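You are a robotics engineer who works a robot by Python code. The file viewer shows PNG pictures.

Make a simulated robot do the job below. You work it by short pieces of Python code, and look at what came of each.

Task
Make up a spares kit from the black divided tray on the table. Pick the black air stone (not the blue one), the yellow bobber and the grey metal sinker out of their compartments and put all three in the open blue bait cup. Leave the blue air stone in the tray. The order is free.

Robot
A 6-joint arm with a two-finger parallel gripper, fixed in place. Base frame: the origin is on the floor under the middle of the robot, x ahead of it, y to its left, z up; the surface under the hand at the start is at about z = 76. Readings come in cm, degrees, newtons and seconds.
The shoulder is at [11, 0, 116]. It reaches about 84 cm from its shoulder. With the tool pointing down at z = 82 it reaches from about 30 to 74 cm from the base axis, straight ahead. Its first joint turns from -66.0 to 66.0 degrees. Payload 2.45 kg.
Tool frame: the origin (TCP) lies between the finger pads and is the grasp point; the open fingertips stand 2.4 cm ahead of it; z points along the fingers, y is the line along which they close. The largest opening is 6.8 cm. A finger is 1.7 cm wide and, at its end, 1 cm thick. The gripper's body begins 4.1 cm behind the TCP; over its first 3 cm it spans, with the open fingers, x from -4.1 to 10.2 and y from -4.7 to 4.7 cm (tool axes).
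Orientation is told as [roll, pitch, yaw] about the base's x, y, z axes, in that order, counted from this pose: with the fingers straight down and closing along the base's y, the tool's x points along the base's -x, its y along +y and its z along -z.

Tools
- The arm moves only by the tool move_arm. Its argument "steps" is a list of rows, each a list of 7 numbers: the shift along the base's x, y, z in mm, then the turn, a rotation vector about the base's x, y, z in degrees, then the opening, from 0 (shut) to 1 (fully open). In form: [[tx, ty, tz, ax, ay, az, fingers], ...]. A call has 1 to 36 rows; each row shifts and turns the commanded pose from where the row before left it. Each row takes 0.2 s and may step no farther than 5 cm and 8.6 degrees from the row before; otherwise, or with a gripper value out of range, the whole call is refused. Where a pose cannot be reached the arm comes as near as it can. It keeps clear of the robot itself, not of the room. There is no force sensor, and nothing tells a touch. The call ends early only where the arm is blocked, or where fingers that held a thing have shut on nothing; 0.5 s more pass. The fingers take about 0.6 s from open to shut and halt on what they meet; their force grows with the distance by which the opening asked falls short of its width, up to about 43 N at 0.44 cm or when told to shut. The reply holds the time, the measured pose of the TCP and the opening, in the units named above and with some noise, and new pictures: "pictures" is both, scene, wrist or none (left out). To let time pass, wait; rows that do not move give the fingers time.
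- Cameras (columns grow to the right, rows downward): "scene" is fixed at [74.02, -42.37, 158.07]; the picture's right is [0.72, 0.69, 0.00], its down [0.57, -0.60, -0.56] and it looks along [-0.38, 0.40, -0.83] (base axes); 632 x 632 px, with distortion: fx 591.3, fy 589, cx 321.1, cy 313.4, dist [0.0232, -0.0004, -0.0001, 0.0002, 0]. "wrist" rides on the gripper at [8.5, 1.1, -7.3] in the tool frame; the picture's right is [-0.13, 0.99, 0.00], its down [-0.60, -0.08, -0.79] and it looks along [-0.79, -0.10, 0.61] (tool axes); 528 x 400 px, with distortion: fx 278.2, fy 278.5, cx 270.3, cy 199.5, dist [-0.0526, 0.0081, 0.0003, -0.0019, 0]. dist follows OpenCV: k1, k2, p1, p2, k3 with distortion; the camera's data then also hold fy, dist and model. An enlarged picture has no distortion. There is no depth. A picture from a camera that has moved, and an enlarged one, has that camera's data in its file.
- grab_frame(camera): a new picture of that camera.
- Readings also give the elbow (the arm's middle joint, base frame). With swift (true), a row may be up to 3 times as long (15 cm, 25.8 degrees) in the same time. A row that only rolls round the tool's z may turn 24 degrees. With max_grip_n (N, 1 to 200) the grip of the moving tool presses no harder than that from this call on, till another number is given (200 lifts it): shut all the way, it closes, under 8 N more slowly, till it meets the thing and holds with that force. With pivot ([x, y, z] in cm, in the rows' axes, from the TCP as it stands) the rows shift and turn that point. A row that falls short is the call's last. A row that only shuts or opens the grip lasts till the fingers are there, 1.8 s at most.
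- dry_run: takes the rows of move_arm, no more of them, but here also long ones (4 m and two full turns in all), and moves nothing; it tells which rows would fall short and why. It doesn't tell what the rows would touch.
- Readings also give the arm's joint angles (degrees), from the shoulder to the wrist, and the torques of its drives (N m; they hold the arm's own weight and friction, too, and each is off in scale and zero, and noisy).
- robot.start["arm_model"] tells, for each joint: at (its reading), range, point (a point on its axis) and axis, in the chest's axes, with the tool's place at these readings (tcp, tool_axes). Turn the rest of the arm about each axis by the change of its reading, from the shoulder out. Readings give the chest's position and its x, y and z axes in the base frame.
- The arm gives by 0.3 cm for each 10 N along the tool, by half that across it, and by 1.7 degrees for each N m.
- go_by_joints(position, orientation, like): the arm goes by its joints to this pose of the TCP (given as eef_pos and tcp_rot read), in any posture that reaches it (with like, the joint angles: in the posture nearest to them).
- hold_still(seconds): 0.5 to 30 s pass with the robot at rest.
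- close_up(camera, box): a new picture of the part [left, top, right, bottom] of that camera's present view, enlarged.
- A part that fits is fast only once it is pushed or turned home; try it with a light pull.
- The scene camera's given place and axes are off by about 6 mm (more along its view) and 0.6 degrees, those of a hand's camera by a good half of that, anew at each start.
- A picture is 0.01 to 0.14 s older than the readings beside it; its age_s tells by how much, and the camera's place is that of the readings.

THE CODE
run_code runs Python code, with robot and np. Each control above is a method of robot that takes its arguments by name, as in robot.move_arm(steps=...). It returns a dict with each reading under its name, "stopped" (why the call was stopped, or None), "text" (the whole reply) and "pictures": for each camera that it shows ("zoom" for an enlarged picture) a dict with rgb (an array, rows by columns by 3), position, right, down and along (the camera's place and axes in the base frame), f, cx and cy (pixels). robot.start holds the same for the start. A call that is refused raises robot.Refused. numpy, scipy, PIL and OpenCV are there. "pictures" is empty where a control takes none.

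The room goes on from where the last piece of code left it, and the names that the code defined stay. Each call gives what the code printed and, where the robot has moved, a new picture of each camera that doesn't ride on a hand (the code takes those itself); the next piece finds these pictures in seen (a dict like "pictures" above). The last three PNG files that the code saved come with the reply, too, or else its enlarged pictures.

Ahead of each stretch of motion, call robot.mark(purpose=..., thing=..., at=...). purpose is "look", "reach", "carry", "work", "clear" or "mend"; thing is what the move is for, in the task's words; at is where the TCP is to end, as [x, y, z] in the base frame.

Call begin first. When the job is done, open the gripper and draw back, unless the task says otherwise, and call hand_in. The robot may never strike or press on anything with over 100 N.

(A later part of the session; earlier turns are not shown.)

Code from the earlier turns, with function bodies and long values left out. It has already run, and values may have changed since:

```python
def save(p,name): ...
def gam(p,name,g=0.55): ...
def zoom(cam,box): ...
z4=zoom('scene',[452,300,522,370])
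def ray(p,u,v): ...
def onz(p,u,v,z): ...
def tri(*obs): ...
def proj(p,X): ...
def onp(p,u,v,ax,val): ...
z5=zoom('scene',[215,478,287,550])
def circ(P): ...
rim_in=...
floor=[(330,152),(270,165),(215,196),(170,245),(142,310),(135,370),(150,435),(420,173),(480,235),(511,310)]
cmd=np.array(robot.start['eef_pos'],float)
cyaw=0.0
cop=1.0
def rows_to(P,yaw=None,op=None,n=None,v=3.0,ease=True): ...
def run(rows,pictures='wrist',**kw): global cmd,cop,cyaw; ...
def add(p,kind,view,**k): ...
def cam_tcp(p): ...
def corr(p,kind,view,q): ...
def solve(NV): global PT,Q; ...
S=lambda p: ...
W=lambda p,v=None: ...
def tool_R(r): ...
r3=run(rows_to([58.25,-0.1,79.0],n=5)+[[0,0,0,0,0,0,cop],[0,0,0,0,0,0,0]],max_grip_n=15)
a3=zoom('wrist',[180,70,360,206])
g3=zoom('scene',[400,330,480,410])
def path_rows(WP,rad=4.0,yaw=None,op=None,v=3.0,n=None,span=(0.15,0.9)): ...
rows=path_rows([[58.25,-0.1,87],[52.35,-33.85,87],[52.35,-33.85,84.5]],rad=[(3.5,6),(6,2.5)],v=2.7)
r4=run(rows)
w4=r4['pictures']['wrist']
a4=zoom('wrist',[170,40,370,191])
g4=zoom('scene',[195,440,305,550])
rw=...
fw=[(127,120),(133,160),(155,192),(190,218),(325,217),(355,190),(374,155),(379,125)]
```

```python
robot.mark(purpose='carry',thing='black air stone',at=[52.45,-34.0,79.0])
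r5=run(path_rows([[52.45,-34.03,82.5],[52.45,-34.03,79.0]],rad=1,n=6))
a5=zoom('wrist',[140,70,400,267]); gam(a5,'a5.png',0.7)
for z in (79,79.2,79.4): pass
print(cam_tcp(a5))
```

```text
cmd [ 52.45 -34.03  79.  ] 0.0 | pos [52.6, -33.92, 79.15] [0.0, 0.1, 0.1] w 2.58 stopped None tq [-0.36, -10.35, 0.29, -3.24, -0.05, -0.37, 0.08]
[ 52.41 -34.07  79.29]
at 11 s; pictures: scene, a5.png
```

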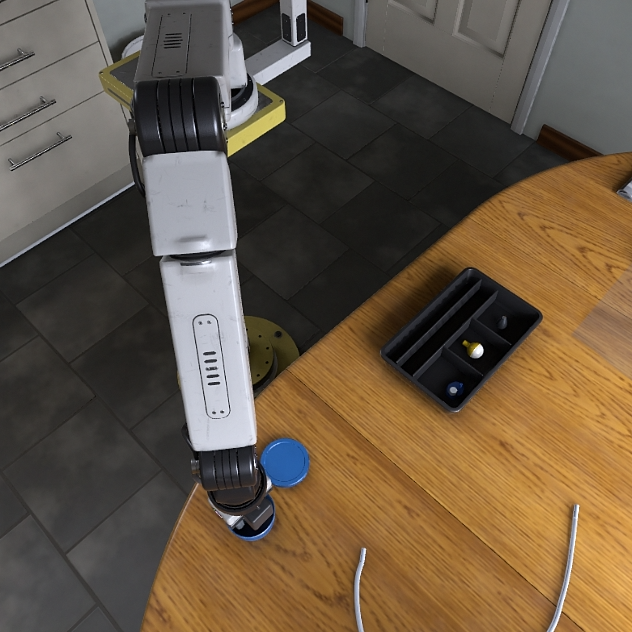

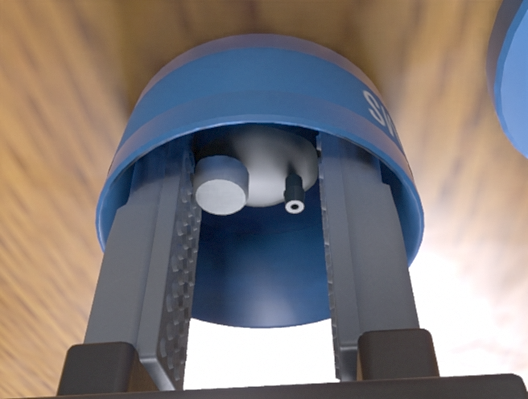

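```python
robot.mark(purpose='clear',thing='black air stone',at=[52.45,-34.03,79.0])
r6=run([[0,0,0,0,0,0,3.05/6.8]])
a6=zoom('wrist',[140,70,400,267]); gam(a6,'a6.png',0.7)
if r6['width']>2.85:
    robot.mark(purpose='reach',thing='grey metal sinker',at=[59.8,14.75,78.9])
    rows=path_rows([[52.45,-34.03,87],[59.8,14.7,87],[59.8,14.7,84.3]],rad=[(3.5,6),(6,2.7)],v=3.0,n=20)
    r7=run(rows)
    a7=zoom('wrist',[180,35,360,171]); gam(a7,'a7.png',0.6)
    z7=zoom('scene',[215,478,287,550]); gam(z7,'z7.png',0.7)
    print(cam_tcp(a7))
```

```text
cmd [ 52.45 -34.03  79.  ] 0.0 | pos [52.58, -33.92, 79.16] [-0.1, 0.0, 0.1] w 2.92 stopped None tq [-0.79, -9.94, 0.3, -2.61, 0.11, -0.36, -0.01]
cmd [59.8 14.7 84.3] 0.0 | pos [59.77, 14.72, 84.21] [0.0, 0.0, 0.1] w 2.93 stopped None tq [-0.57, -12.7, 0.24, -3.79, 0.05, -0.06, 0.06]
[59.77 14.59 84.31]
at 16 s; pictures: scene, a6.png, a7.png, z7.png
```

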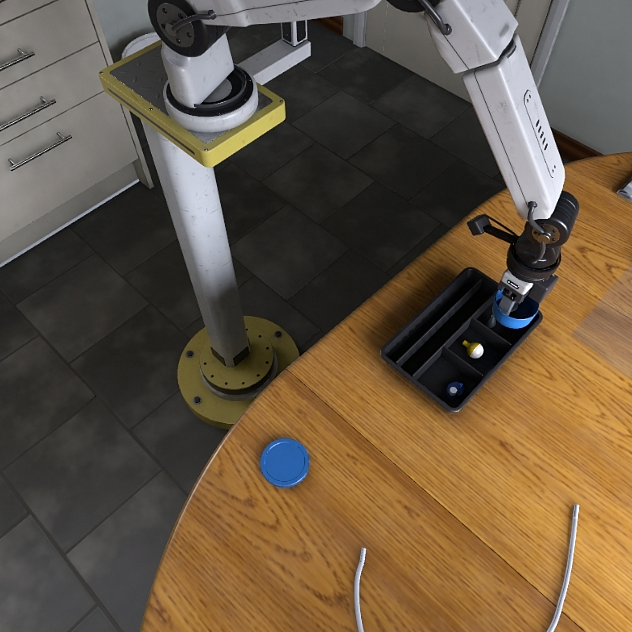

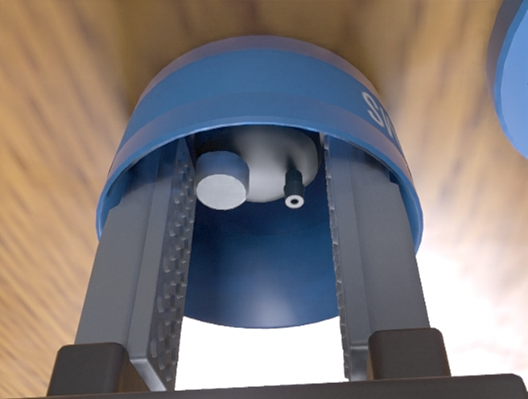

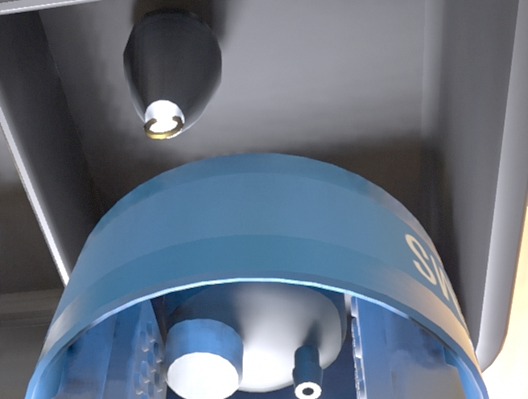

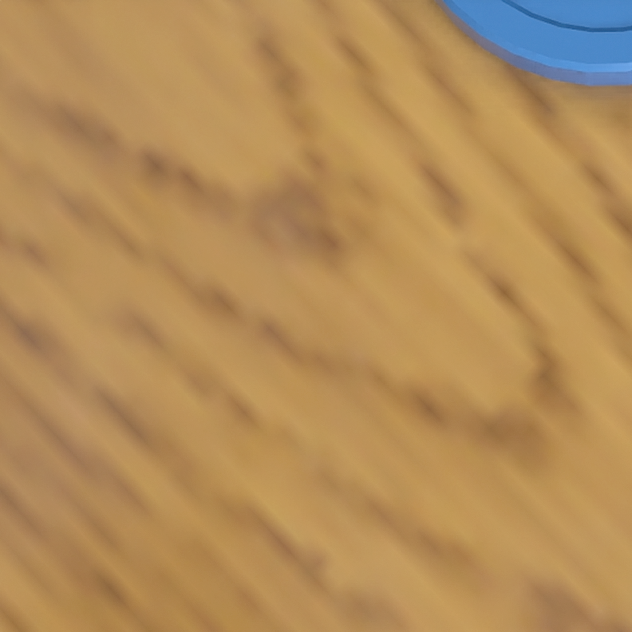

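```python
b7=zoom('wrist',[140,70,400,267]); gam(b7,'b7.png',0.7)
g7=zoom('scene',[475,265,555,345]); gam(g7,'g7.png',0.6)
print(r7['text'])
```

```text
time: 16.4
eef_pos: [59.77, 14.72, 84.21]
tcp_rot: [0.0, 0.0, 0.1]
width: 2.93
joint angles: [-16.8, 61.6, 0.0, 84.0, 0.0, 34.4, 16.7]
joint torques: [-0.57, -12.7, 0.24, -3.79, 0.05, -0.06, 0.06]
elbow: [38.9, 8.6, 128.52]
joints allow a turn about the tool's z of: [150.0, -190.0]
chest position: [11.09, 0.07, 115.88]
chest axes: [[1.0, 0.0, 0.0], [0.0, 1.0, 0.0], [0.0, 0.0, 1.0]]
at 16 s; pictures: b7.png, g7.png
```

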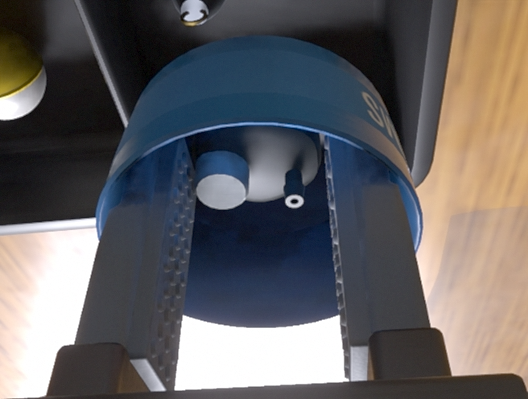

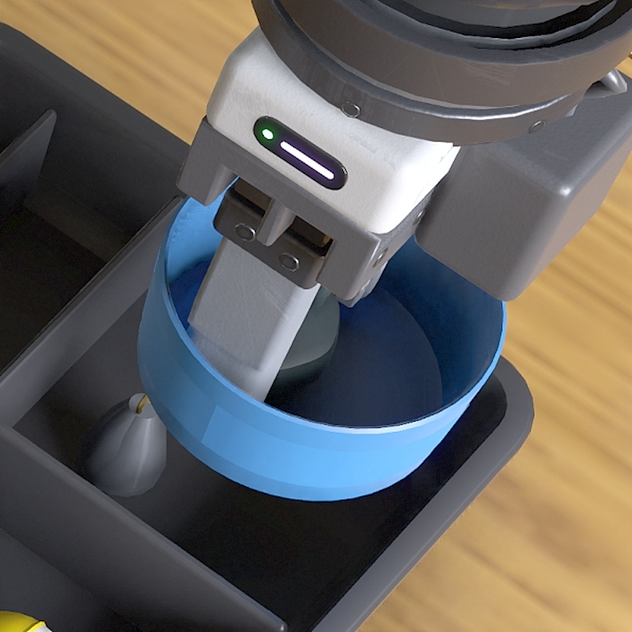

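```python
print('sinker now',tri((W(a7),164,118),(S(g7),140,404)))
robot.mark(purpose='mend',thing='open blue bait cup',at=[52.45,-34.03,79.12])
rows=path_rows([[59.8,14.7,86],[52.45,-34.03,86],[52.45,-34.03,79.12]],rad=[(0.85,5),(6,4)],n=26)
r8=run(rows)
a8=zoom('wrist',[140,70,400,267]); gam(a8,'a8.png',0.7)
print(cam_tcp(a8))
z8=zoom('scene',[452,300,522,370]); gam(z8,'z8.png')
```

```text
sinker now (array([58.17, 13.42, 79.02]), array([0.19, 0.19]))
cmd [ 52.45 -34.03  79.12] 0.0 | pos [52.63, -34.04, 79.23] [-0.1, 0.0, 0.1] w 2.95 stopped None tq [0.12, -12.23, 0.02, -2.64, 0.03, -0.07, -0.01]
[ 52.44 -34.11  79.39]
at 22 s; pictures: scene, a8.png, z8.png
```

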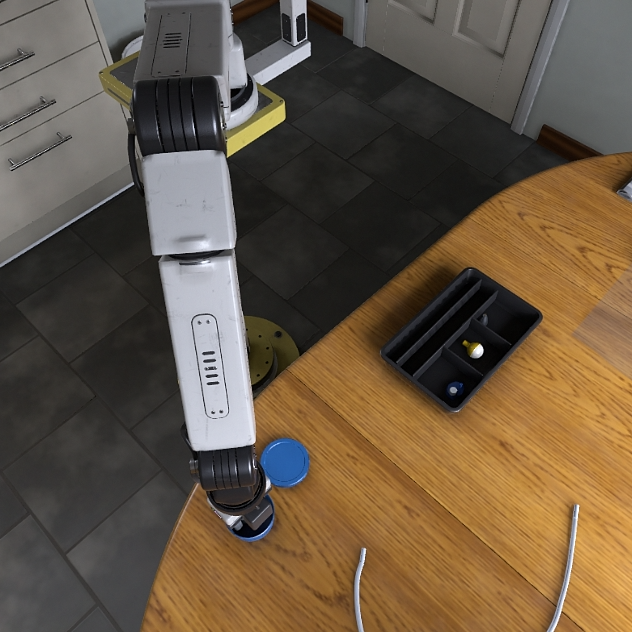

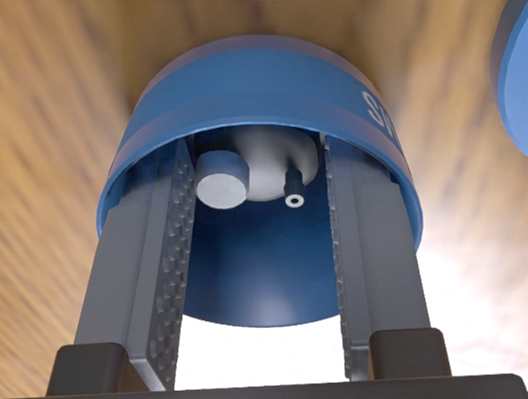

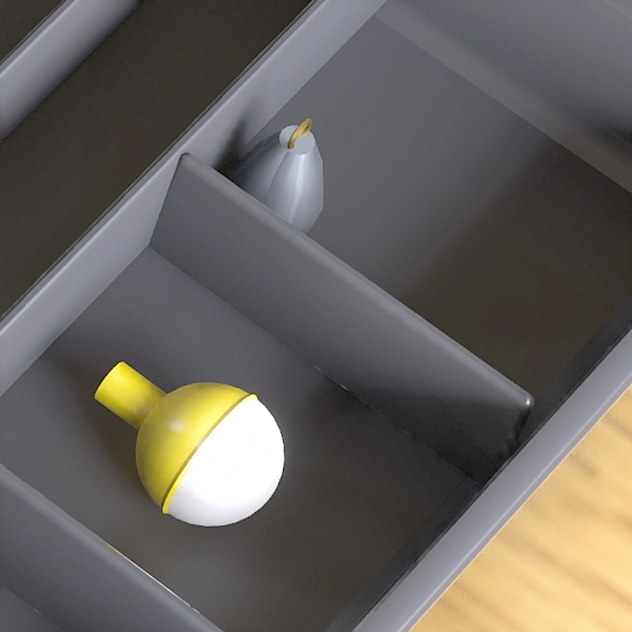

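```python
print('sinker',onz(S(z8),297,139,78.89),'before',onz(S(z4),471,157,78.89))
robot.mark(purpose='mend',thing='open blue bait cup',at=[52.45,-34.03,79.12])
r9=run([[0,0,0,0,0,0,2.74/6.8]])
a9=zoom('wrist',[200,110,340,216]); gam(a9,'a9.png',0.6)
z9=zoom('scene',[452,300,522,370]); gam(z9,'z9.png')
```

```text
sinker [57.33 12.93 78.89] before [59.77 14.75 78.89]
cmd [ 52.45 -34.03  79.12] 0.0 | pos [52.6, -34.01, 79.24] [-0.1, -0.1, 0.1] w 2.67 stopped None tq [-0.38, -11.58, 0.12, -2.56, -0.05, 0.17, 0.06]
at 22 s; pictures: scene, a9.png, z9.png
```

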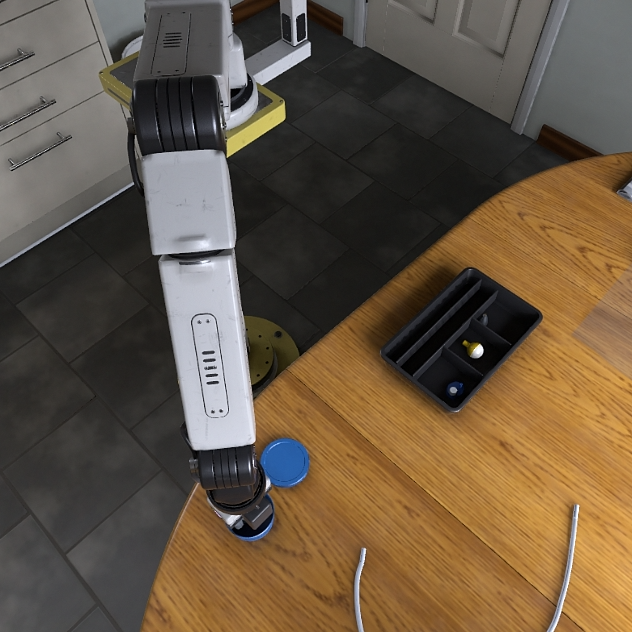

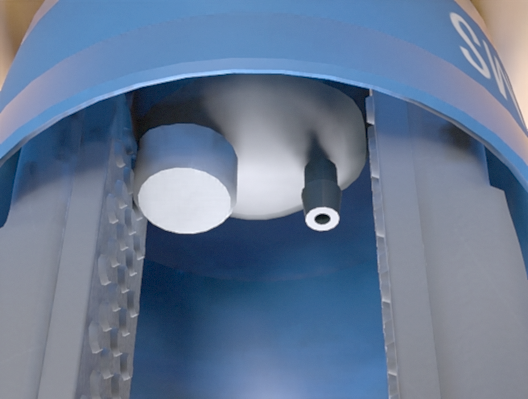

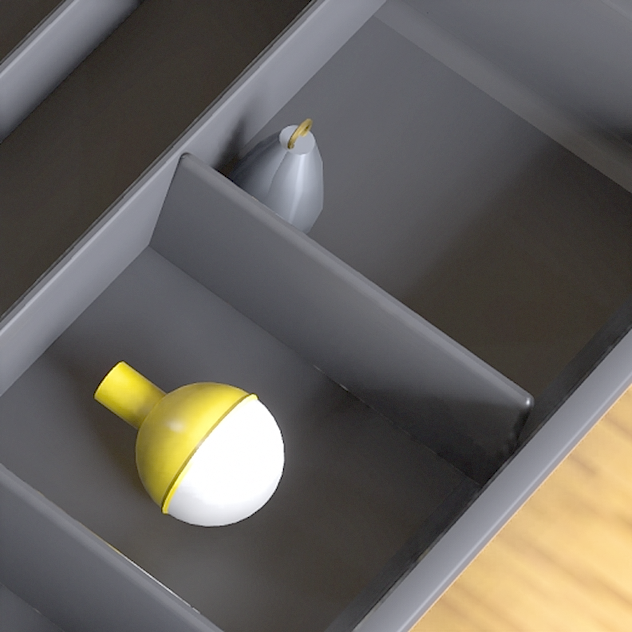

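```python
robot.mark(purpose='clear',thing='black air stone',at=[52.8,-34.03,82.6])
o=3.03/6.8
r10=run([[3.5,0,3,0,0,0,cop],[0,0,0,0,0,0,o],[0,0,5,0,0,0,o],[0,0,12,0,0,0,o],[0,0,15,0,0,0,o]])
a10=zoom('wrist',[140,30,400,227]); gam(a10,'a10.png',0.7)
g10=zoom('scene',[195,440,305,550]); gam(g10,'g10.png',0.7)
z10=zoom('scene',[465,300,505,340]); gam(z10,'z10.png')
```

```text
cmd [ 52.8  -34.03  82.62] 0.0 | pos [52.76, -34.05, 82.56] [-0.1, -0.1, 0.1] w 2.87 stopped None tq [-0.02, -12.94, 0.09, -4.06, -0.02, 0.04, -0.02]
at 24 s; pictures: scene, a10.png, g10.png, z10.png
```

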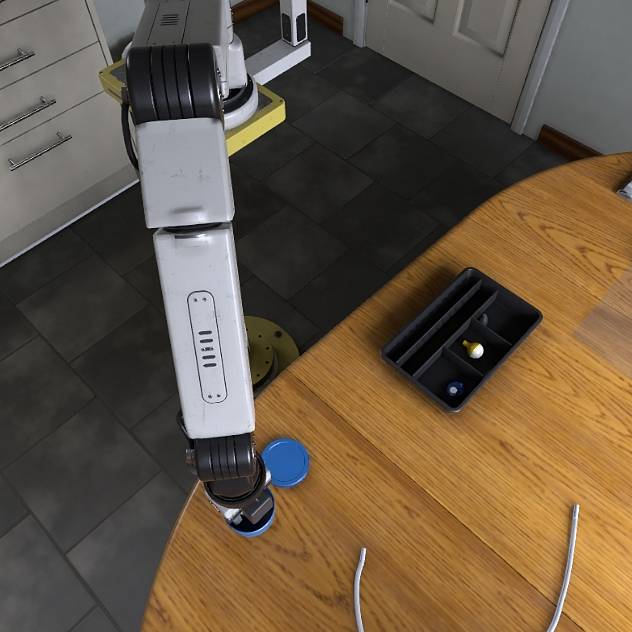

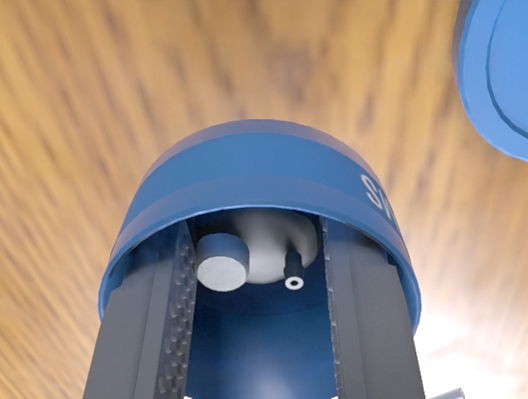

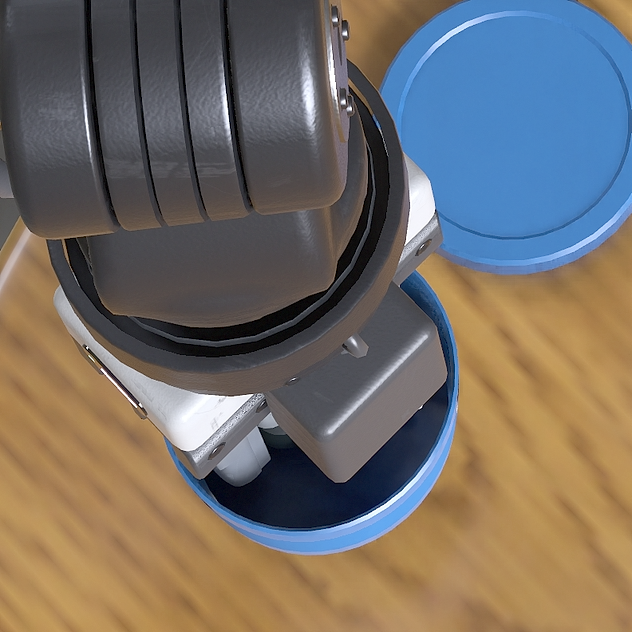

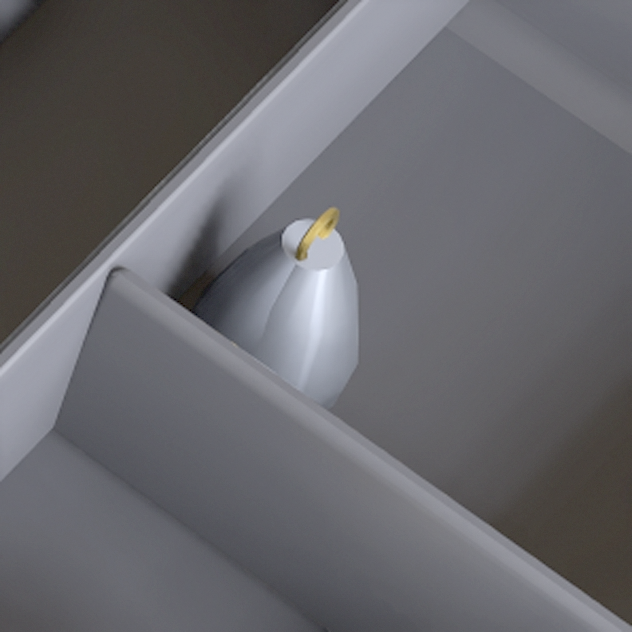

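```python
robot.mark(purpose='mend',thing='open blue bait cup',at=[52.5,-34.03,79.18])
r11=run(rows_to([52.5,-34.03,79.18],n=5))
r11=run([[0,0,0,0,0,0,0]],max_grip_n=10)
a11=zoom('wrist',[140,70,400,267]); gam(a11,'a11.png',0.7)
robot.mark(purpose='mend',thing='black air stone',at=[52.9,-34.03,79.65])
r12=run(rows_to([52.9,-34.03,79.65],n=2))
a12=zoom('wrist',[140,70,400,267]); gam(a12,'a12.png',0.7)
```

```text
cmd [ 52.5  -34.03  79.18] 0.0 | pos [52.38, -33.95, 79.2] [-0.1, -0.1, 0.1] w 2.87 stopped None tq [-0.31, -12.5, 0.16, -3.05, 0.02, -0.23, 0.01]
cmd [ 52.5  -34.03  79.18] 0.0 | pos [52.41, -33.97, 79.2] [-0.1, -0.1, 0.1] w 2.6 stopped None tq [-0.26, -11.6, 0.2, -3.09, 0.01, -0.02, 0.02]
cmd [ 52.9  -34.03  79.65] 0.0 | pos [52.85, -33.88, 79.46] [-0.1, 0.0, 0.1] w 2.6 stopped None tq [-0.48, -14.08, 0.25, -3.55, -0.01, 0.02, 0.05]
at 26 s; pictures: scene, a11.png, a12.png
```

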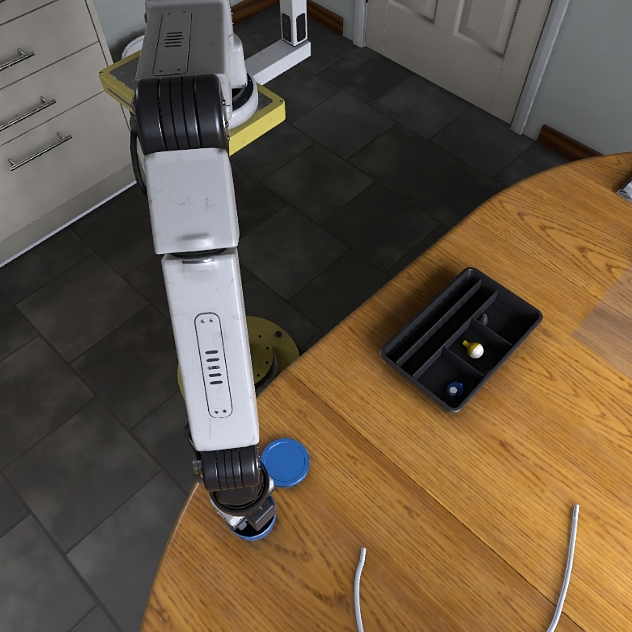

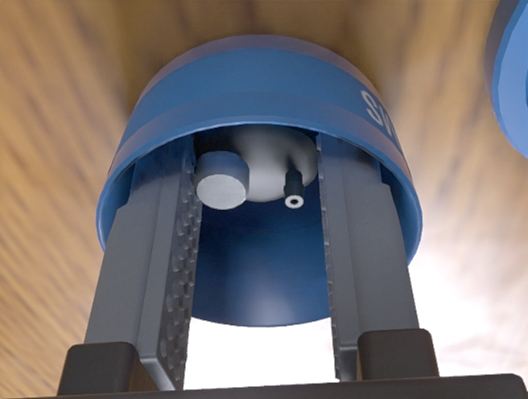

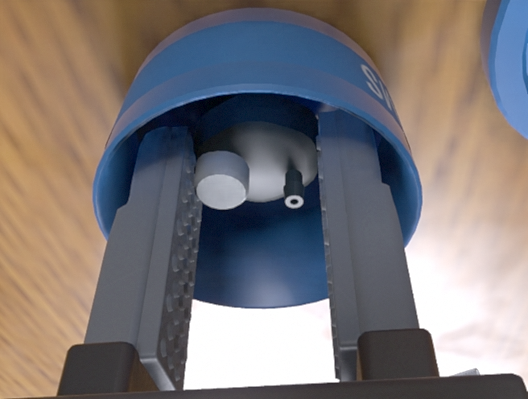

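```python
rim12=[(260,92),(200,100),(150,121),(112,157),(98,195),(104,232),(320,102),(370,127),(404,165),(418,205),(412,236),(260,306),(210,302),(315,300)]
print(circ([onz(W(a12),*q,79.2) for q in rim12]),cam_tcp(a12))
robot.mark(purpose='clear',thing='black air stone',at=[52.9,-34.03,83.0])
r13=run([[0,0,0,0,0,0,3.0/6.8]])
a13=zoom('wrist',[140,70,400,267]); gam(a13,'a13.png',0.7)
if r13['width']>2.96:
    r14=run(rows_to([52.9,-34.03,83.0],n=3))
    a14=zoom('wrist',[140,30,400,227]); gam(a14,'a14.png',0.7)
```

```text
(array([ 53.05, -33.88,   3.12]), np.float64(0.08889918300858701)) [ 52.8  -33.85  79.59]
cmd [ 52.9  -34.03  79.65] 0.0 | pos [52.85, -33.87, 79.47] [0.0, 0.0, 0.1] w 2.95 stopped None tq [-0.26, -13.36, 0.05, -3.61, -0.01, -0.06, 0.05]
at 27 s; pictures: scene, a13.png
```

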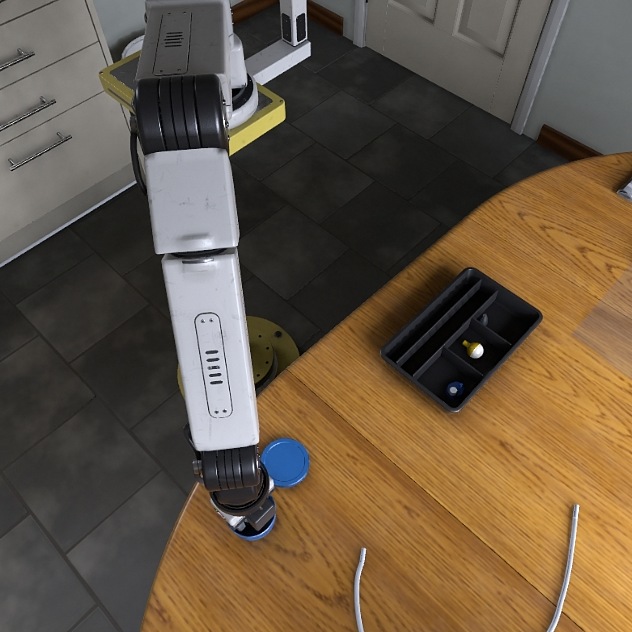

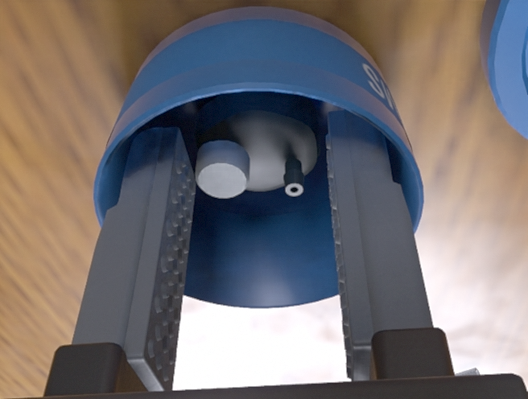

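```python
robot.mark(purpose='clear',thing='black air stone',at=[52.95,-34.08,83.0])
r14=run(rows_to([52.95,-34.08,83.0],n=4))
a14=zoom('wrist',[140,30,400,227]); gam(a14,'a14.png',0.7)
z14=zoom('scene',[452,300,522,370]); gam(z14,'z14.png')
```

```text
cmd [ 52.95 -34.08  83.  ] 0.0 | pos [52.95, -34.06, 82.97] [0.0, 0.0, 0.1] w 2.95 stopped None tq [-0.28, -13.62, 0.06, -3.81, -0.03, 0.06, 0.04]
at 28 s; pictures: scene, a14.png, z14.png
```

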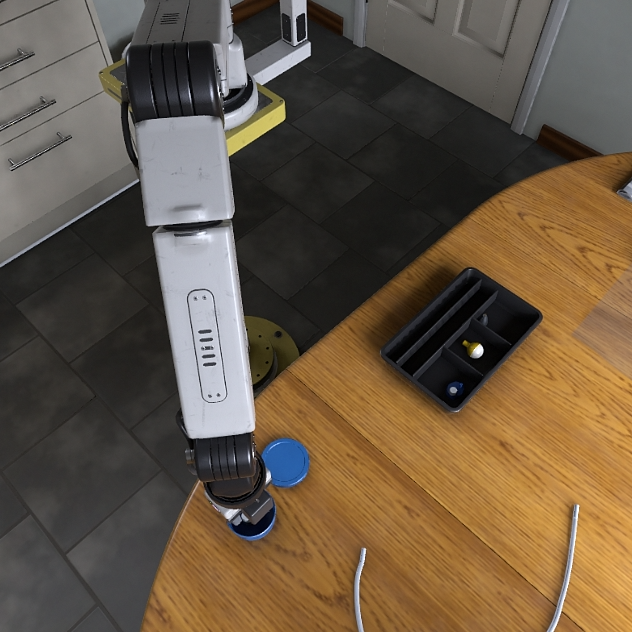

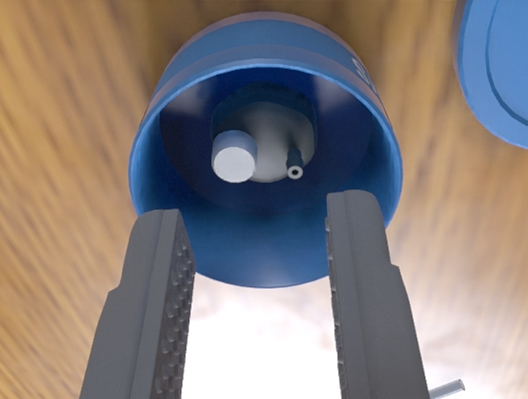

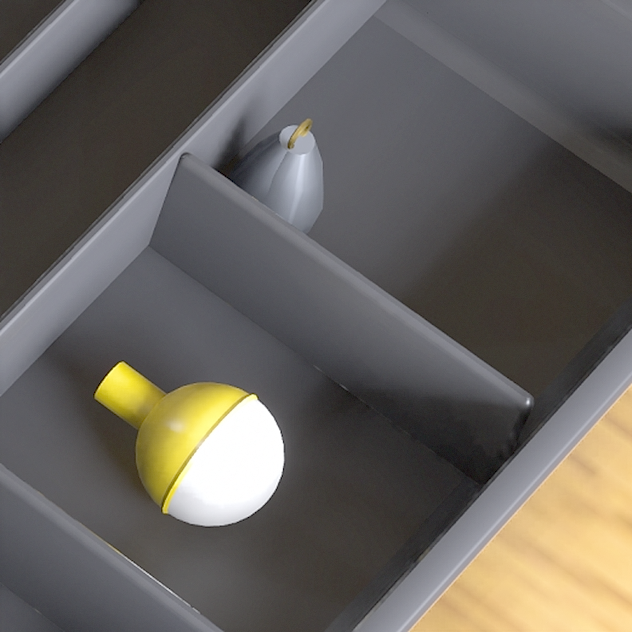

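```python
robot.mark(purpose='reach',thing='grey metal sinker',at=[57.2,13.8,79.0])
rows=path_rows([[53.3,-30,85],[57.2,13.45,85.5],[57.2,13.45,83.0]],rad=[(2,4),(7,2.5)],op=2.3/6.8,n=17)
r15=run(rows)
a15=zoom('wrist',[160,40,360,191]); gam(a15,'a15.png',0.55)
g15=zoom('scene',[455,280,525,350]); gam(g15,'g15.png',0.55)
z15=zoom('scene',[215,478,287,550]); gam(z15,'z15.png',0.55)
print(cam_tcp(a15))
```

```text
cmd [57.2  13.45 83.  ] 0.0 | pos [57.3, 13.44, 82.88] [-0.1, 0.0, 0.1] w 2.39 stopped None tq [0.11, -12.23, 0.14, -3.14, 0.06, -0.12, 0.0]
[57.2  13.41 83.  ]
at 32 s; pictures: scene, a15.png, g15.png, z15.png
```

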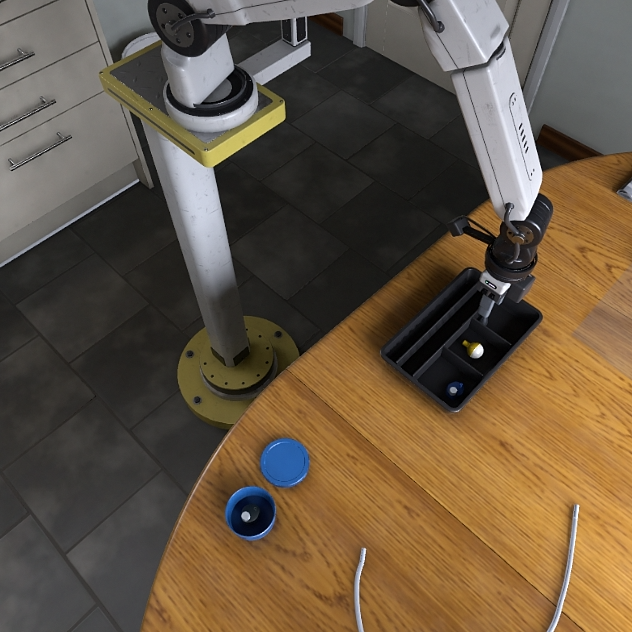

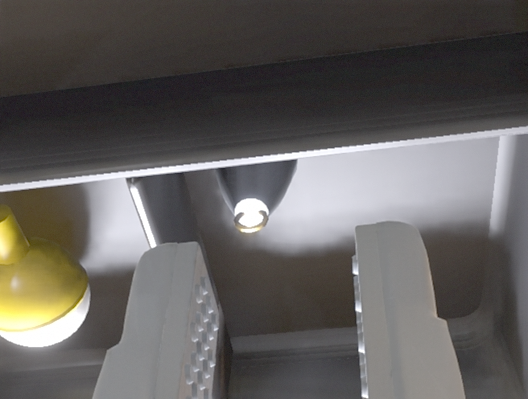

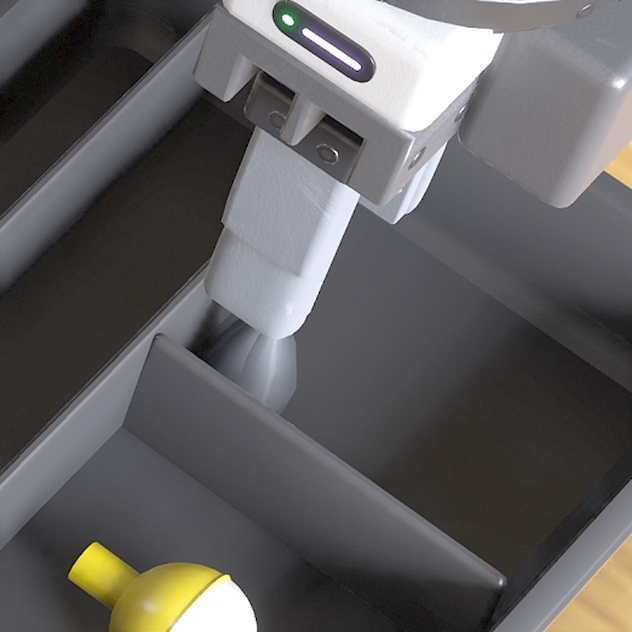

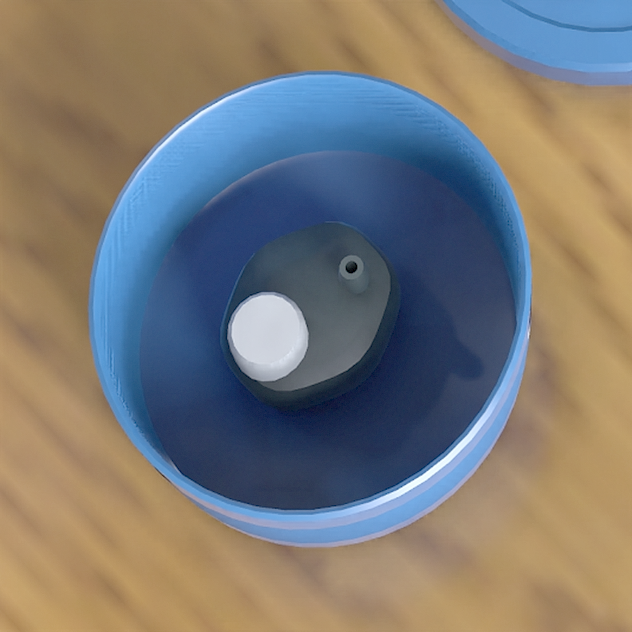

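```python
c=W(a15)
print('div top',[onz(c,*q,79.24) for q in [(131,180),(153,244)]],'div foot',[onz(c,*q,76.38) for q in [(184,175),(199,235)]])
print('long div',[onz(c,*q,79.24) for q in [(20,187),(260,158),(500,131)]])
print('sinker top',onz(c,251,211,78.89),tri((c,251,211),(S(z8),297,139)))
print('sinker sides',onz(c,218,170,77.6),onz(c,297,161,77.6))
for n,(u,v) in {'Rin':(356,226),'Rout':(418,228),'Lin':(198,242),'Lout':(141,254),'Lfar':(222,315)}.items(): print(n,onz(c,u,v,80.6))
for n,(u,v) in {'Lstep0':(120,344),'Lstep':(107,350),'Rstep':(447,321),'Lin':(198,242),'Lout':(139,262)}.items(): print(n,onp(c,u,v,0,56.45))
s=S(g15)
for n,(u,v) in {'step near corner':(298,278),'step left':(221,223),'tip':(280,340),'tipl':(207,291)}.items(): print(n,onp(s,u,v,1,13.45-1.2-(1.3 if 'step' in n else 1.0)))
# sinker profile from first scene view
s=S(z4); ax=np.array([59.77,14.75]); n=ax-s['position'][:2]; n/=np.linalg.norm(n)
for q in [(394,222),(396,200),(403,186),(425,168),(450,150),(490,165),(495,185),(495,228),(482,248),(462,260)]:
    o,d=ray(s,*q); t=(ax-o[:2])@n/(d[:2]@n); X=o+t*d; print(q,round(np.linalg.norm(X[:2]-ax),2),round(X[2],2))
```

```text
div top [array([56.04, 10.9 , 79.24]), array([57.42, 10.89, 79.24])] div foot [array([57.9 , 11.1 , 76.38]), array([59.51, 11.06, 76.38])]
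long div [array([55.94,  8.94, 79.24]), array([55.89, 13.16, 79.24]), array([55.89, 17.08, 79.24])]
sinker top [57.17 12.78 78.89] (array([57.27, 12.84, 78.88]), array([0.1, 0.1]))
sinker sides [57.09 12.09 77.6 ] [57.08 13.65 77.6 ]
Rin [56.42 14.67 80.6 ]
Rout [56.57 15.64 80.6 ]
Lin [56.42 12.1  80.6 ]
Lout [56.55 11.1  80.6 ]
Lfar [58.09 12.16 80.6 ]
Lstep0 [56.45 11.1  82.73]
Lstep [56.45 10.92 82.83]
Rstep [56.45 15.81 82.83]
Lin [56.45 12.09 80.56]
Lout [56.45 11.14 80.92]
step near corner [58.07 10.95 83.15]
step left [56.48 10.95 83.18]
tip [58.12 11.25 80.95]
tipl [56.61 11.25 80.89]
(394, 222) 0.72 76.17
(396, 200) 0.85 76.81
(403, 186) 0.84 77.28
(425, 168) 0.63 78.05
(450, 150) 0.37 78.83
(490, 165) 0.35 78.9
(495, 185) 0.58 78.42
(495, 228) 0.9 77.25
(482, 248) 0.86 76.54
(462, 260) 0.64 75.95
at 32 s; pictures: none, as the robot has not moved
```

```python
def via(WP,op=None):
    p=cmd.copy();R=[]
    for w in WP: R.append([*((np.array(w)-p)*10),0,0,0,cop if op is None else op]); p=np.array(w,float)
    return R
robot.mark(purpose='reach',thing='grey metal sinker',at=[57.02,13.88,78.95])
r16=run(via([[57.1,13.53,82.4],[57.02,13.57,81.6],[57.02,13.57,80.9],[57.02,13.57,80.3],[57.02,13.6,79.85],[57.02,13.72,79.55],[57.02,13.86,79.3],[57.02,13.88,78.95]]))
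a16=zoom('wrist',[180,90,360,226]); gam(a16,'a16.png',0.55)
g16=zoom('scene',[452,300,522,370]); gam(g16,'g16.png',0.55)
```

```text
cmd [57.02 13.88 78.95] 0.0 | pos [57.06, 13.94, 78.86] [-0.1, 0.0, 0.1] w 2.39 stopped None tq [0.18, -12.18, 0.33, -2.77, 0.06, -0.11, 0.0]
at 34 s; pictures: scene, a16.png, g16.png
```

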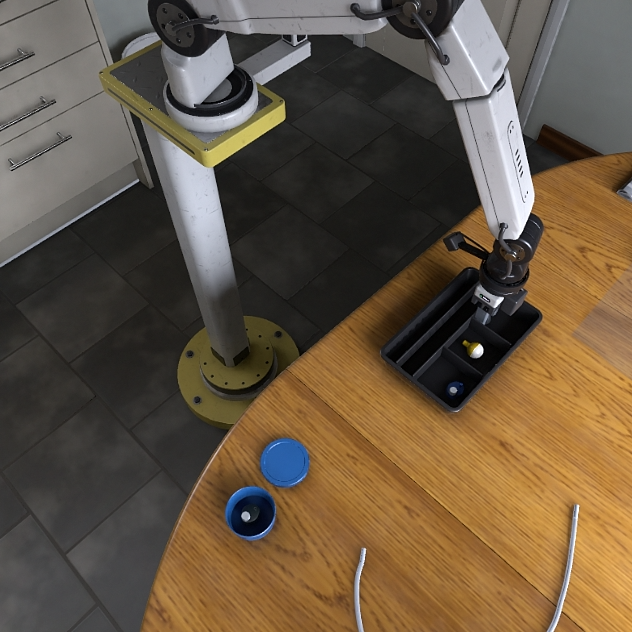

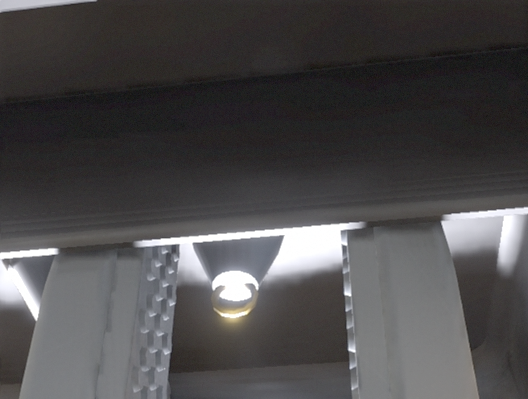

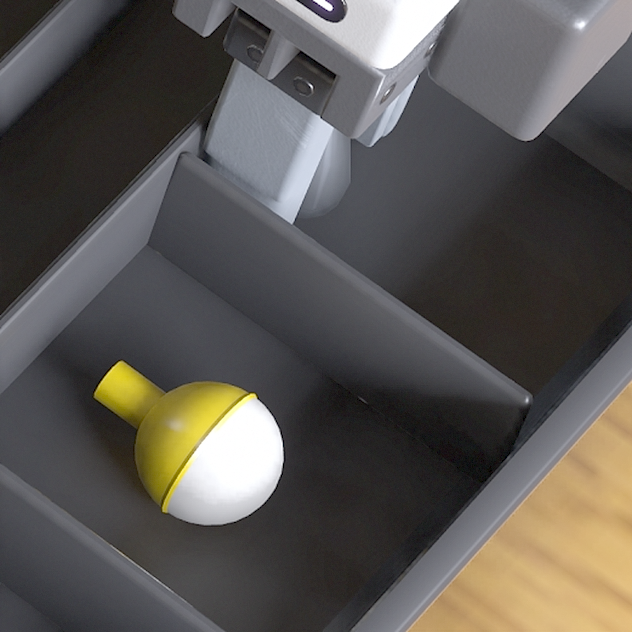

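```python
r17=run([[0,0,0,0,0,0,0]],max_grip_n=15)
a17=zoom('wrist',[180,90,360,226]); gam(a17,'a17.png',0.55)
print('sinker top',onz(W(a16),236,286,78.89),cam_tcp(a16))
s=S(z15)
cc=circ([onz(s,u+4,v-2,79.1) for u,v in rim_in])[0];print(cc)
for q in [(227,325),(245,268),(262,247),(325,222),(355,230),(388,265),(390,295),(370,345),(340,375),(290,392),(260,385)]: print(onz(s,*q,77.55)[:2]-cc[:2])
print('cyl',onz(s,267,330,78.35)[:2]-cc[:2],'noz',onz(s,351,266,78.5)[:2]-cc[:2])
r14p=[(262,65),(215,74),(170,97),(143,132),(133,170),(140,207),(310,73),(355,97),(385,130),(399,170),(394,208),(260,286),(215,280),(310,281)]
for z in (79.1,79.2,79.3): print(circ([onz(W(a14),*q,z) for q in r14p]))
print(onz(W(a14),234,165,78.35),onz(W(a14),295,172,78.5),cam_tcp(a14))
```

```text
cmd [57.02 13.88 78.95] 0.0 | pos [57.05, 13.93, 78.85] [-0.1, 0.0, 0.1] w 1.63 stopped None tq [-0.25, -12.32, 0.12, -2.79, -0.03, -0.05, 0.04]
sinker top [57.3  13.68 78.89] [57.02 14.   78.97]
[ 53.12 -33.73   3.19]
[-0.93 -1.05]
[-1.36 -0.3 ]
[-1.41  0.09]
[-1.    1.01]
[-0.58  1.25]
[0.17 1.24]
[0.52 0.95]
[0.84 0.24]
[ 0.84 -0.37]
[ 0.48 -1.06]
[ 0.08 -1.3 ]
cyl [-0.23 -0.77] noz [0.02 0.72]
(array([ 53.09, -34.01,   3.2 ]), np.float64(0.052112456945334173))
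(array([ 53.01, -34.  ,   3.17]), np.float64(0.05163852054932283))
(array([ 52.94, -33.99,   3.14]), np.float64(0.05116458413207381))
[ 52.6  -34.73  78.35] [ 52.88 -33.24  78.5 ] [ 52.7  -34.1   83.12]
at 35 s; pictures: scene, a17.png
```

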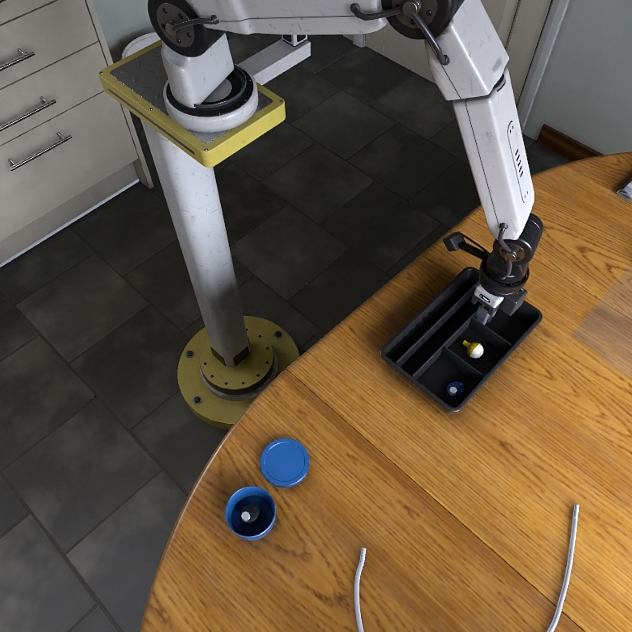

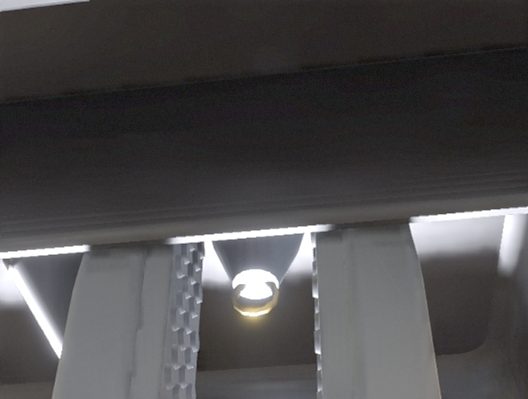

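```python
robot.mark(purpose='carry',thing='grey metal sinker',at=[54.0,-34.3,79.2])
rows=path_rows([[57.2,13.9,86.5],[54.5,-34.0,85.5],[54.5,-34.0,82.8]],rad=[(3.5,6),(6,2.7)],n=20)
r18=run(rows)
a18=zoom('wrist',[160,25,380,192]); gam(a18,'a18.png',0.55)
g18=zoom('scene',[205,460,295,550]); gam(g18,'g18.png',0.6)
print(cam_tcp(a18))
```

```text
cmd [ 54.5 -34.   82.8] 0.0 | pos [54.34, -34.14, 82.88] [-0.1, 0.0, 0.1] w 1.63 stopped None tq [-0.82, -13.98, 0.22, -3.58, -0.08, -0.11, 0.07]
[ 54.42 -34.02  82.87]
at 39 s; pictures: scene, a18.png, g18.png
```

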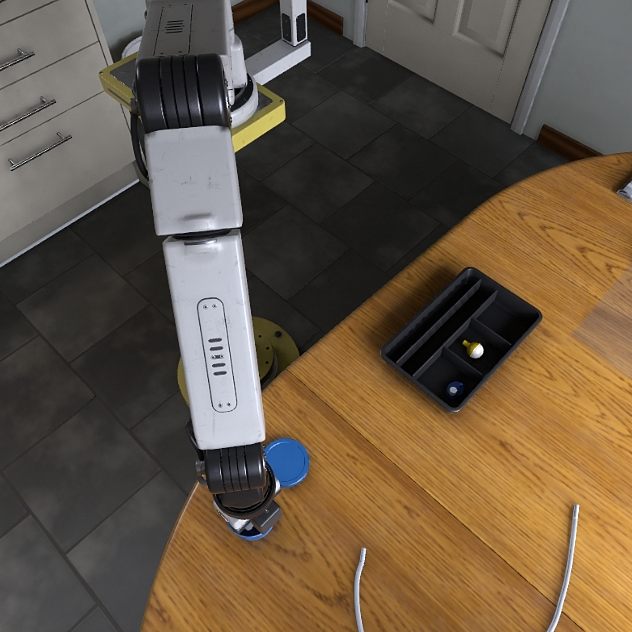

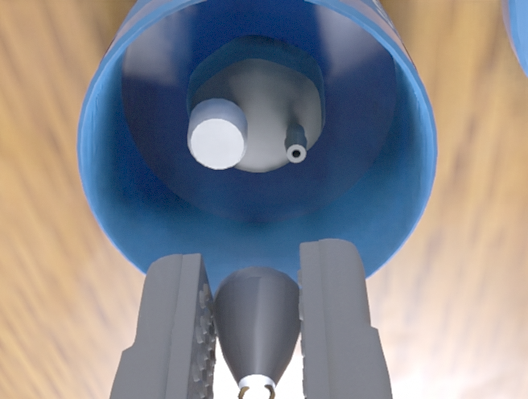

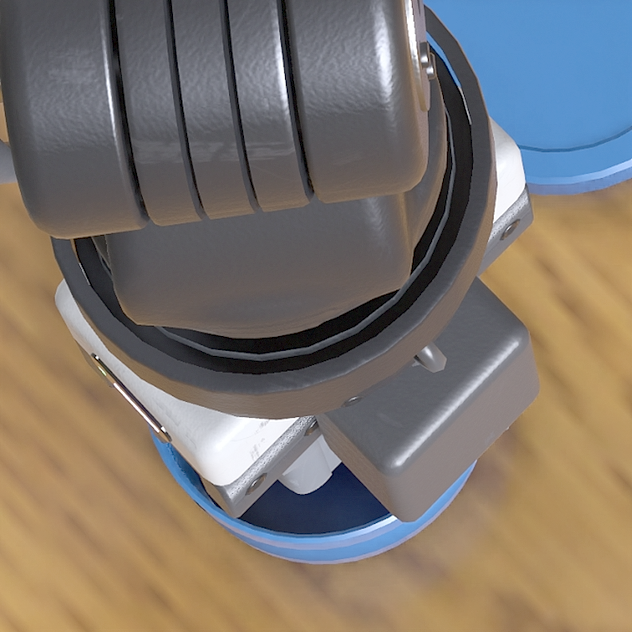

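```python
c=W(a18)
r18p=[(165,14),(125,45),(96,88),(83,140),(90,195),(112,238),(142,269),(335,8),(385,43),(417,88),(433,140),(428,195),(405,240),(372,272)]
for z in (79.1,79.2,79.3): print(circ([onz(c,*q,z) for q in r18p]))
f18=[(122,85),(128,130),(152,175),(195,208),(255,224),(320,210),(365,175),(392,125),(397,80)]
for z in (76.3,76.5): print(circ([onz(c,*q,z) for q in f18]))
print('cyl',onz(c,217,144,78.35),'noz',onz(c,296,154,78.5),'far edge',onz(c,262,172,77.55))
for n,(u,v) in {'Rin':(300,243),'Rout':(358,248),'Lin':(201,254),'Lout':(148,266)}.items(): print(n,onz(c,u,v,80.45))
print('sinker top',onz(c,257,388,82.8))
```

```text
(array([ 53.27, -33.85,   3.2 ]), np.float64(0.023954316483295823))
(array([ 53.21, -33.84,   3.17]), np.float64(0.023731404496672326))
(array([ 53.14, -33.83,   3.14]), np.float64(0.023508492504873413))
(array([ 53.3 , -33.86,   2.91]), np.float64(0.03266060285598771))
(array([ 53.2 , -33.84,   2.86]), np.float64(0.03217838828505659))
cyl [ 52.8  -34.58  78.35] noz [ 53.1  -33.11  78.5 ] far edge [ 53.99 -33.87  77.55]
Rin [ 53.65 -33.14  80.45]
Rout [ 53.89 -32.12  80.45]
Lin [ 53.68 -34.94  80.45]
Lout [ 53.83 -35.96  80.45]
sinker top [ 54.76 -34.04  82.8 ]
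at 39 s; pictures: none, as the robot has not moved
```

```python
CUP=np.array([53.25,-33.82,0])
robot.mark(purpose='carry',thing='grey metal sinker',at=list(CUP+[0.35,-0.5,79.15]))
r19=run(via([CUP+q for q in ([1.36,-0.06,82.2],[1.43,0,81.3],[1.43,0,80.5],[1.43,0,80.0],[1.42,0,79.65],[1.25,-0.02,79.45],[0.95,-0.12,79.38],[0.65,-0.28,79.33],[0.4,-0.46,79.28],[0.38,-0.5,79.12])]))
a19=zoom('wrist',[140,60,400,257]); gam(a19,'a19.png',0.55)
g19=zoom('scene',[205,460,295,550]); gam(g19,'g19.png',0.6)
print(cam_tcp(a19))
```

```text
cmd [ 53.63 -34.32  79.12] 0.0 | pos [53.62, -34.18, 79.03] [-0.1, 0.0, 0.2] w 1.63 stopped None tq [0.48, -12.08, 0.16, -2.9, 0.0, -0.4, 0.01]
[ 53.65 -34.19  79.28]
at 42 s; pictures: scene, a19.png, g19.png
```

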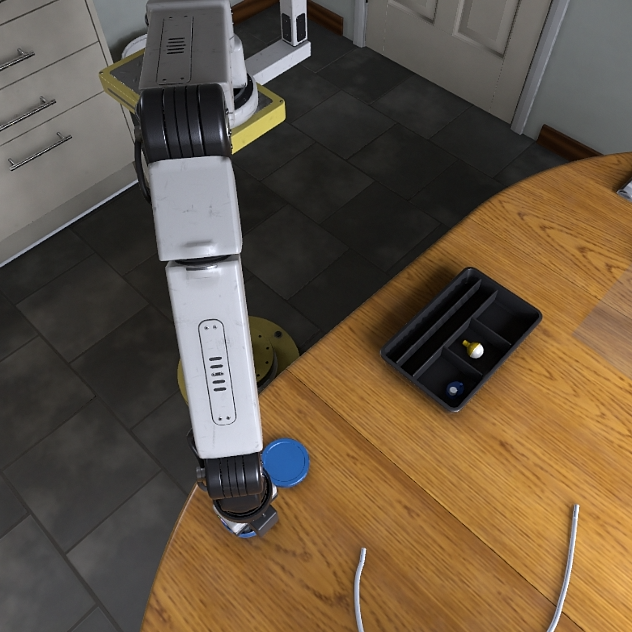

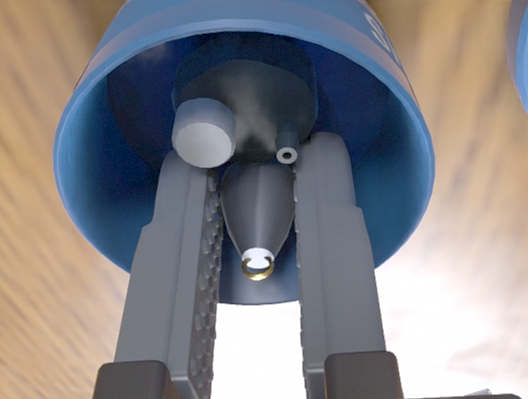

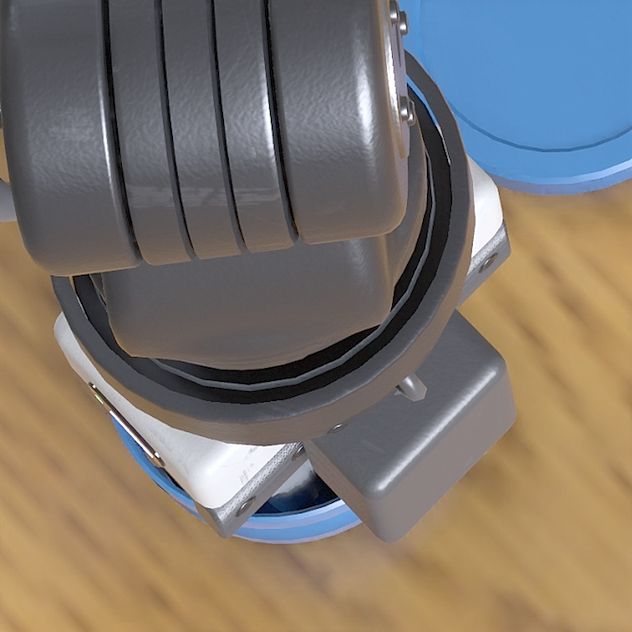

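```python
c=W(a19)
r19p=[(235,28),(170,38),(115,66),(76,105),(58,155),(68,210),(100,250),(130,273),(310,40),(370,73),(412,120),(430,175),(415,228),(377,267),(260,304),(230,303)]
for z in (79.1,79.2,79.3): print(circ([onz(c,*q,z) for q in r19p]))
print('cyl',onz(c,204,145,78.35),'noz',onz(c,287,155,78.5))
for n,(u,v) in {'Rout':(343,138),'Lout':(163,160)}.items(): print(n,onz(c,u,v,76.9))
print('sinker top',onz(c,257,260,79.15))
```

```text
(array([ 52.46, -34.26,   3.2 ]), np.float64(0.05926657883010522))
(array([ 52.36, -34.24,   3.15]), np.float64(0.05843821240621683))
(array([ 52.27, -34.22,   3.11]), np.float64(0.05760984600244212))
cyl [ 51.7  -34.9   78.35] noz [ 51.98 -33.44  78.5 ]
Rout [ 52.99 -32.33  76.9 ]
Lout [ 53.11 -36.2   76.9 ]
sinker top [ 54.02 -34.25  79.15]
at 42 s; pictures: none, as the robot has not moved
```

```python
robot.mark(purpose='clear',thing='grey metal sinker',at=[53.63,-34.32,83.0])
r20=run([[0,0,0,0,0,0,1.97/6.8]])
a20=zoom('wrist',[140,60,400,257]); gam(a20,'a20.png',0.55)
```

```text
cmd [ 53.63 -34.32  79.12] 0.0 | pos [53.57, -34.25, 79.19] [-0.1, -0.3, 0.3] w 1.88 stopped None tq [0.49, -10.67, 0.2, -2.79, -0.14, -0.18, 0.0]
at 42 s; pictures: scene, a20.png
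```

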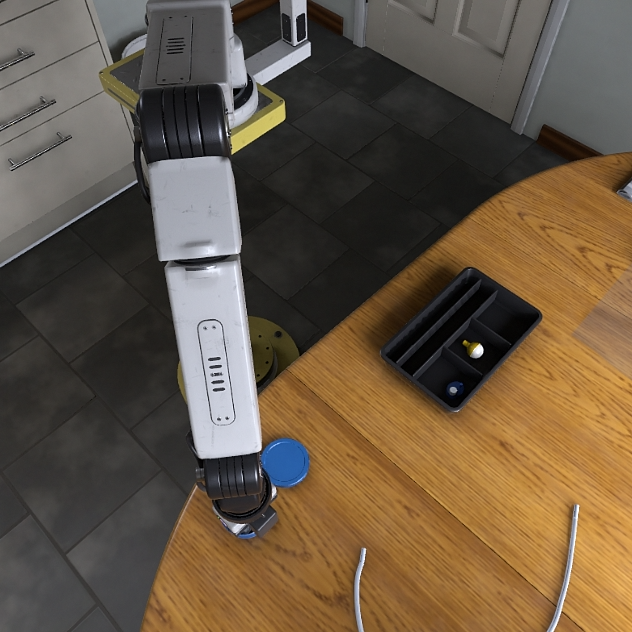

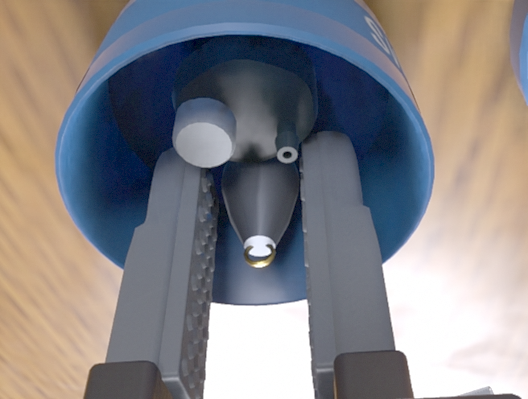

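```python
r21=run(rows_to([53.5,-34.32,79.55],n=2))
a21=zoom('wrist',[140,60,400,257]); gam(a21,'a21.png',0.55)
```

```text
cmd [ 53.5  -34.32  79.55] 0.0 | pos [53.52, -34.3, 79.46] [-0.1, -0.2, 0.2] w 1.94 stopped None tq [-0.64, -14.03, 0.16, -3.25, -0.07, -0.07, 0.09]
at 43 s; pictures: scene, a21.png
```

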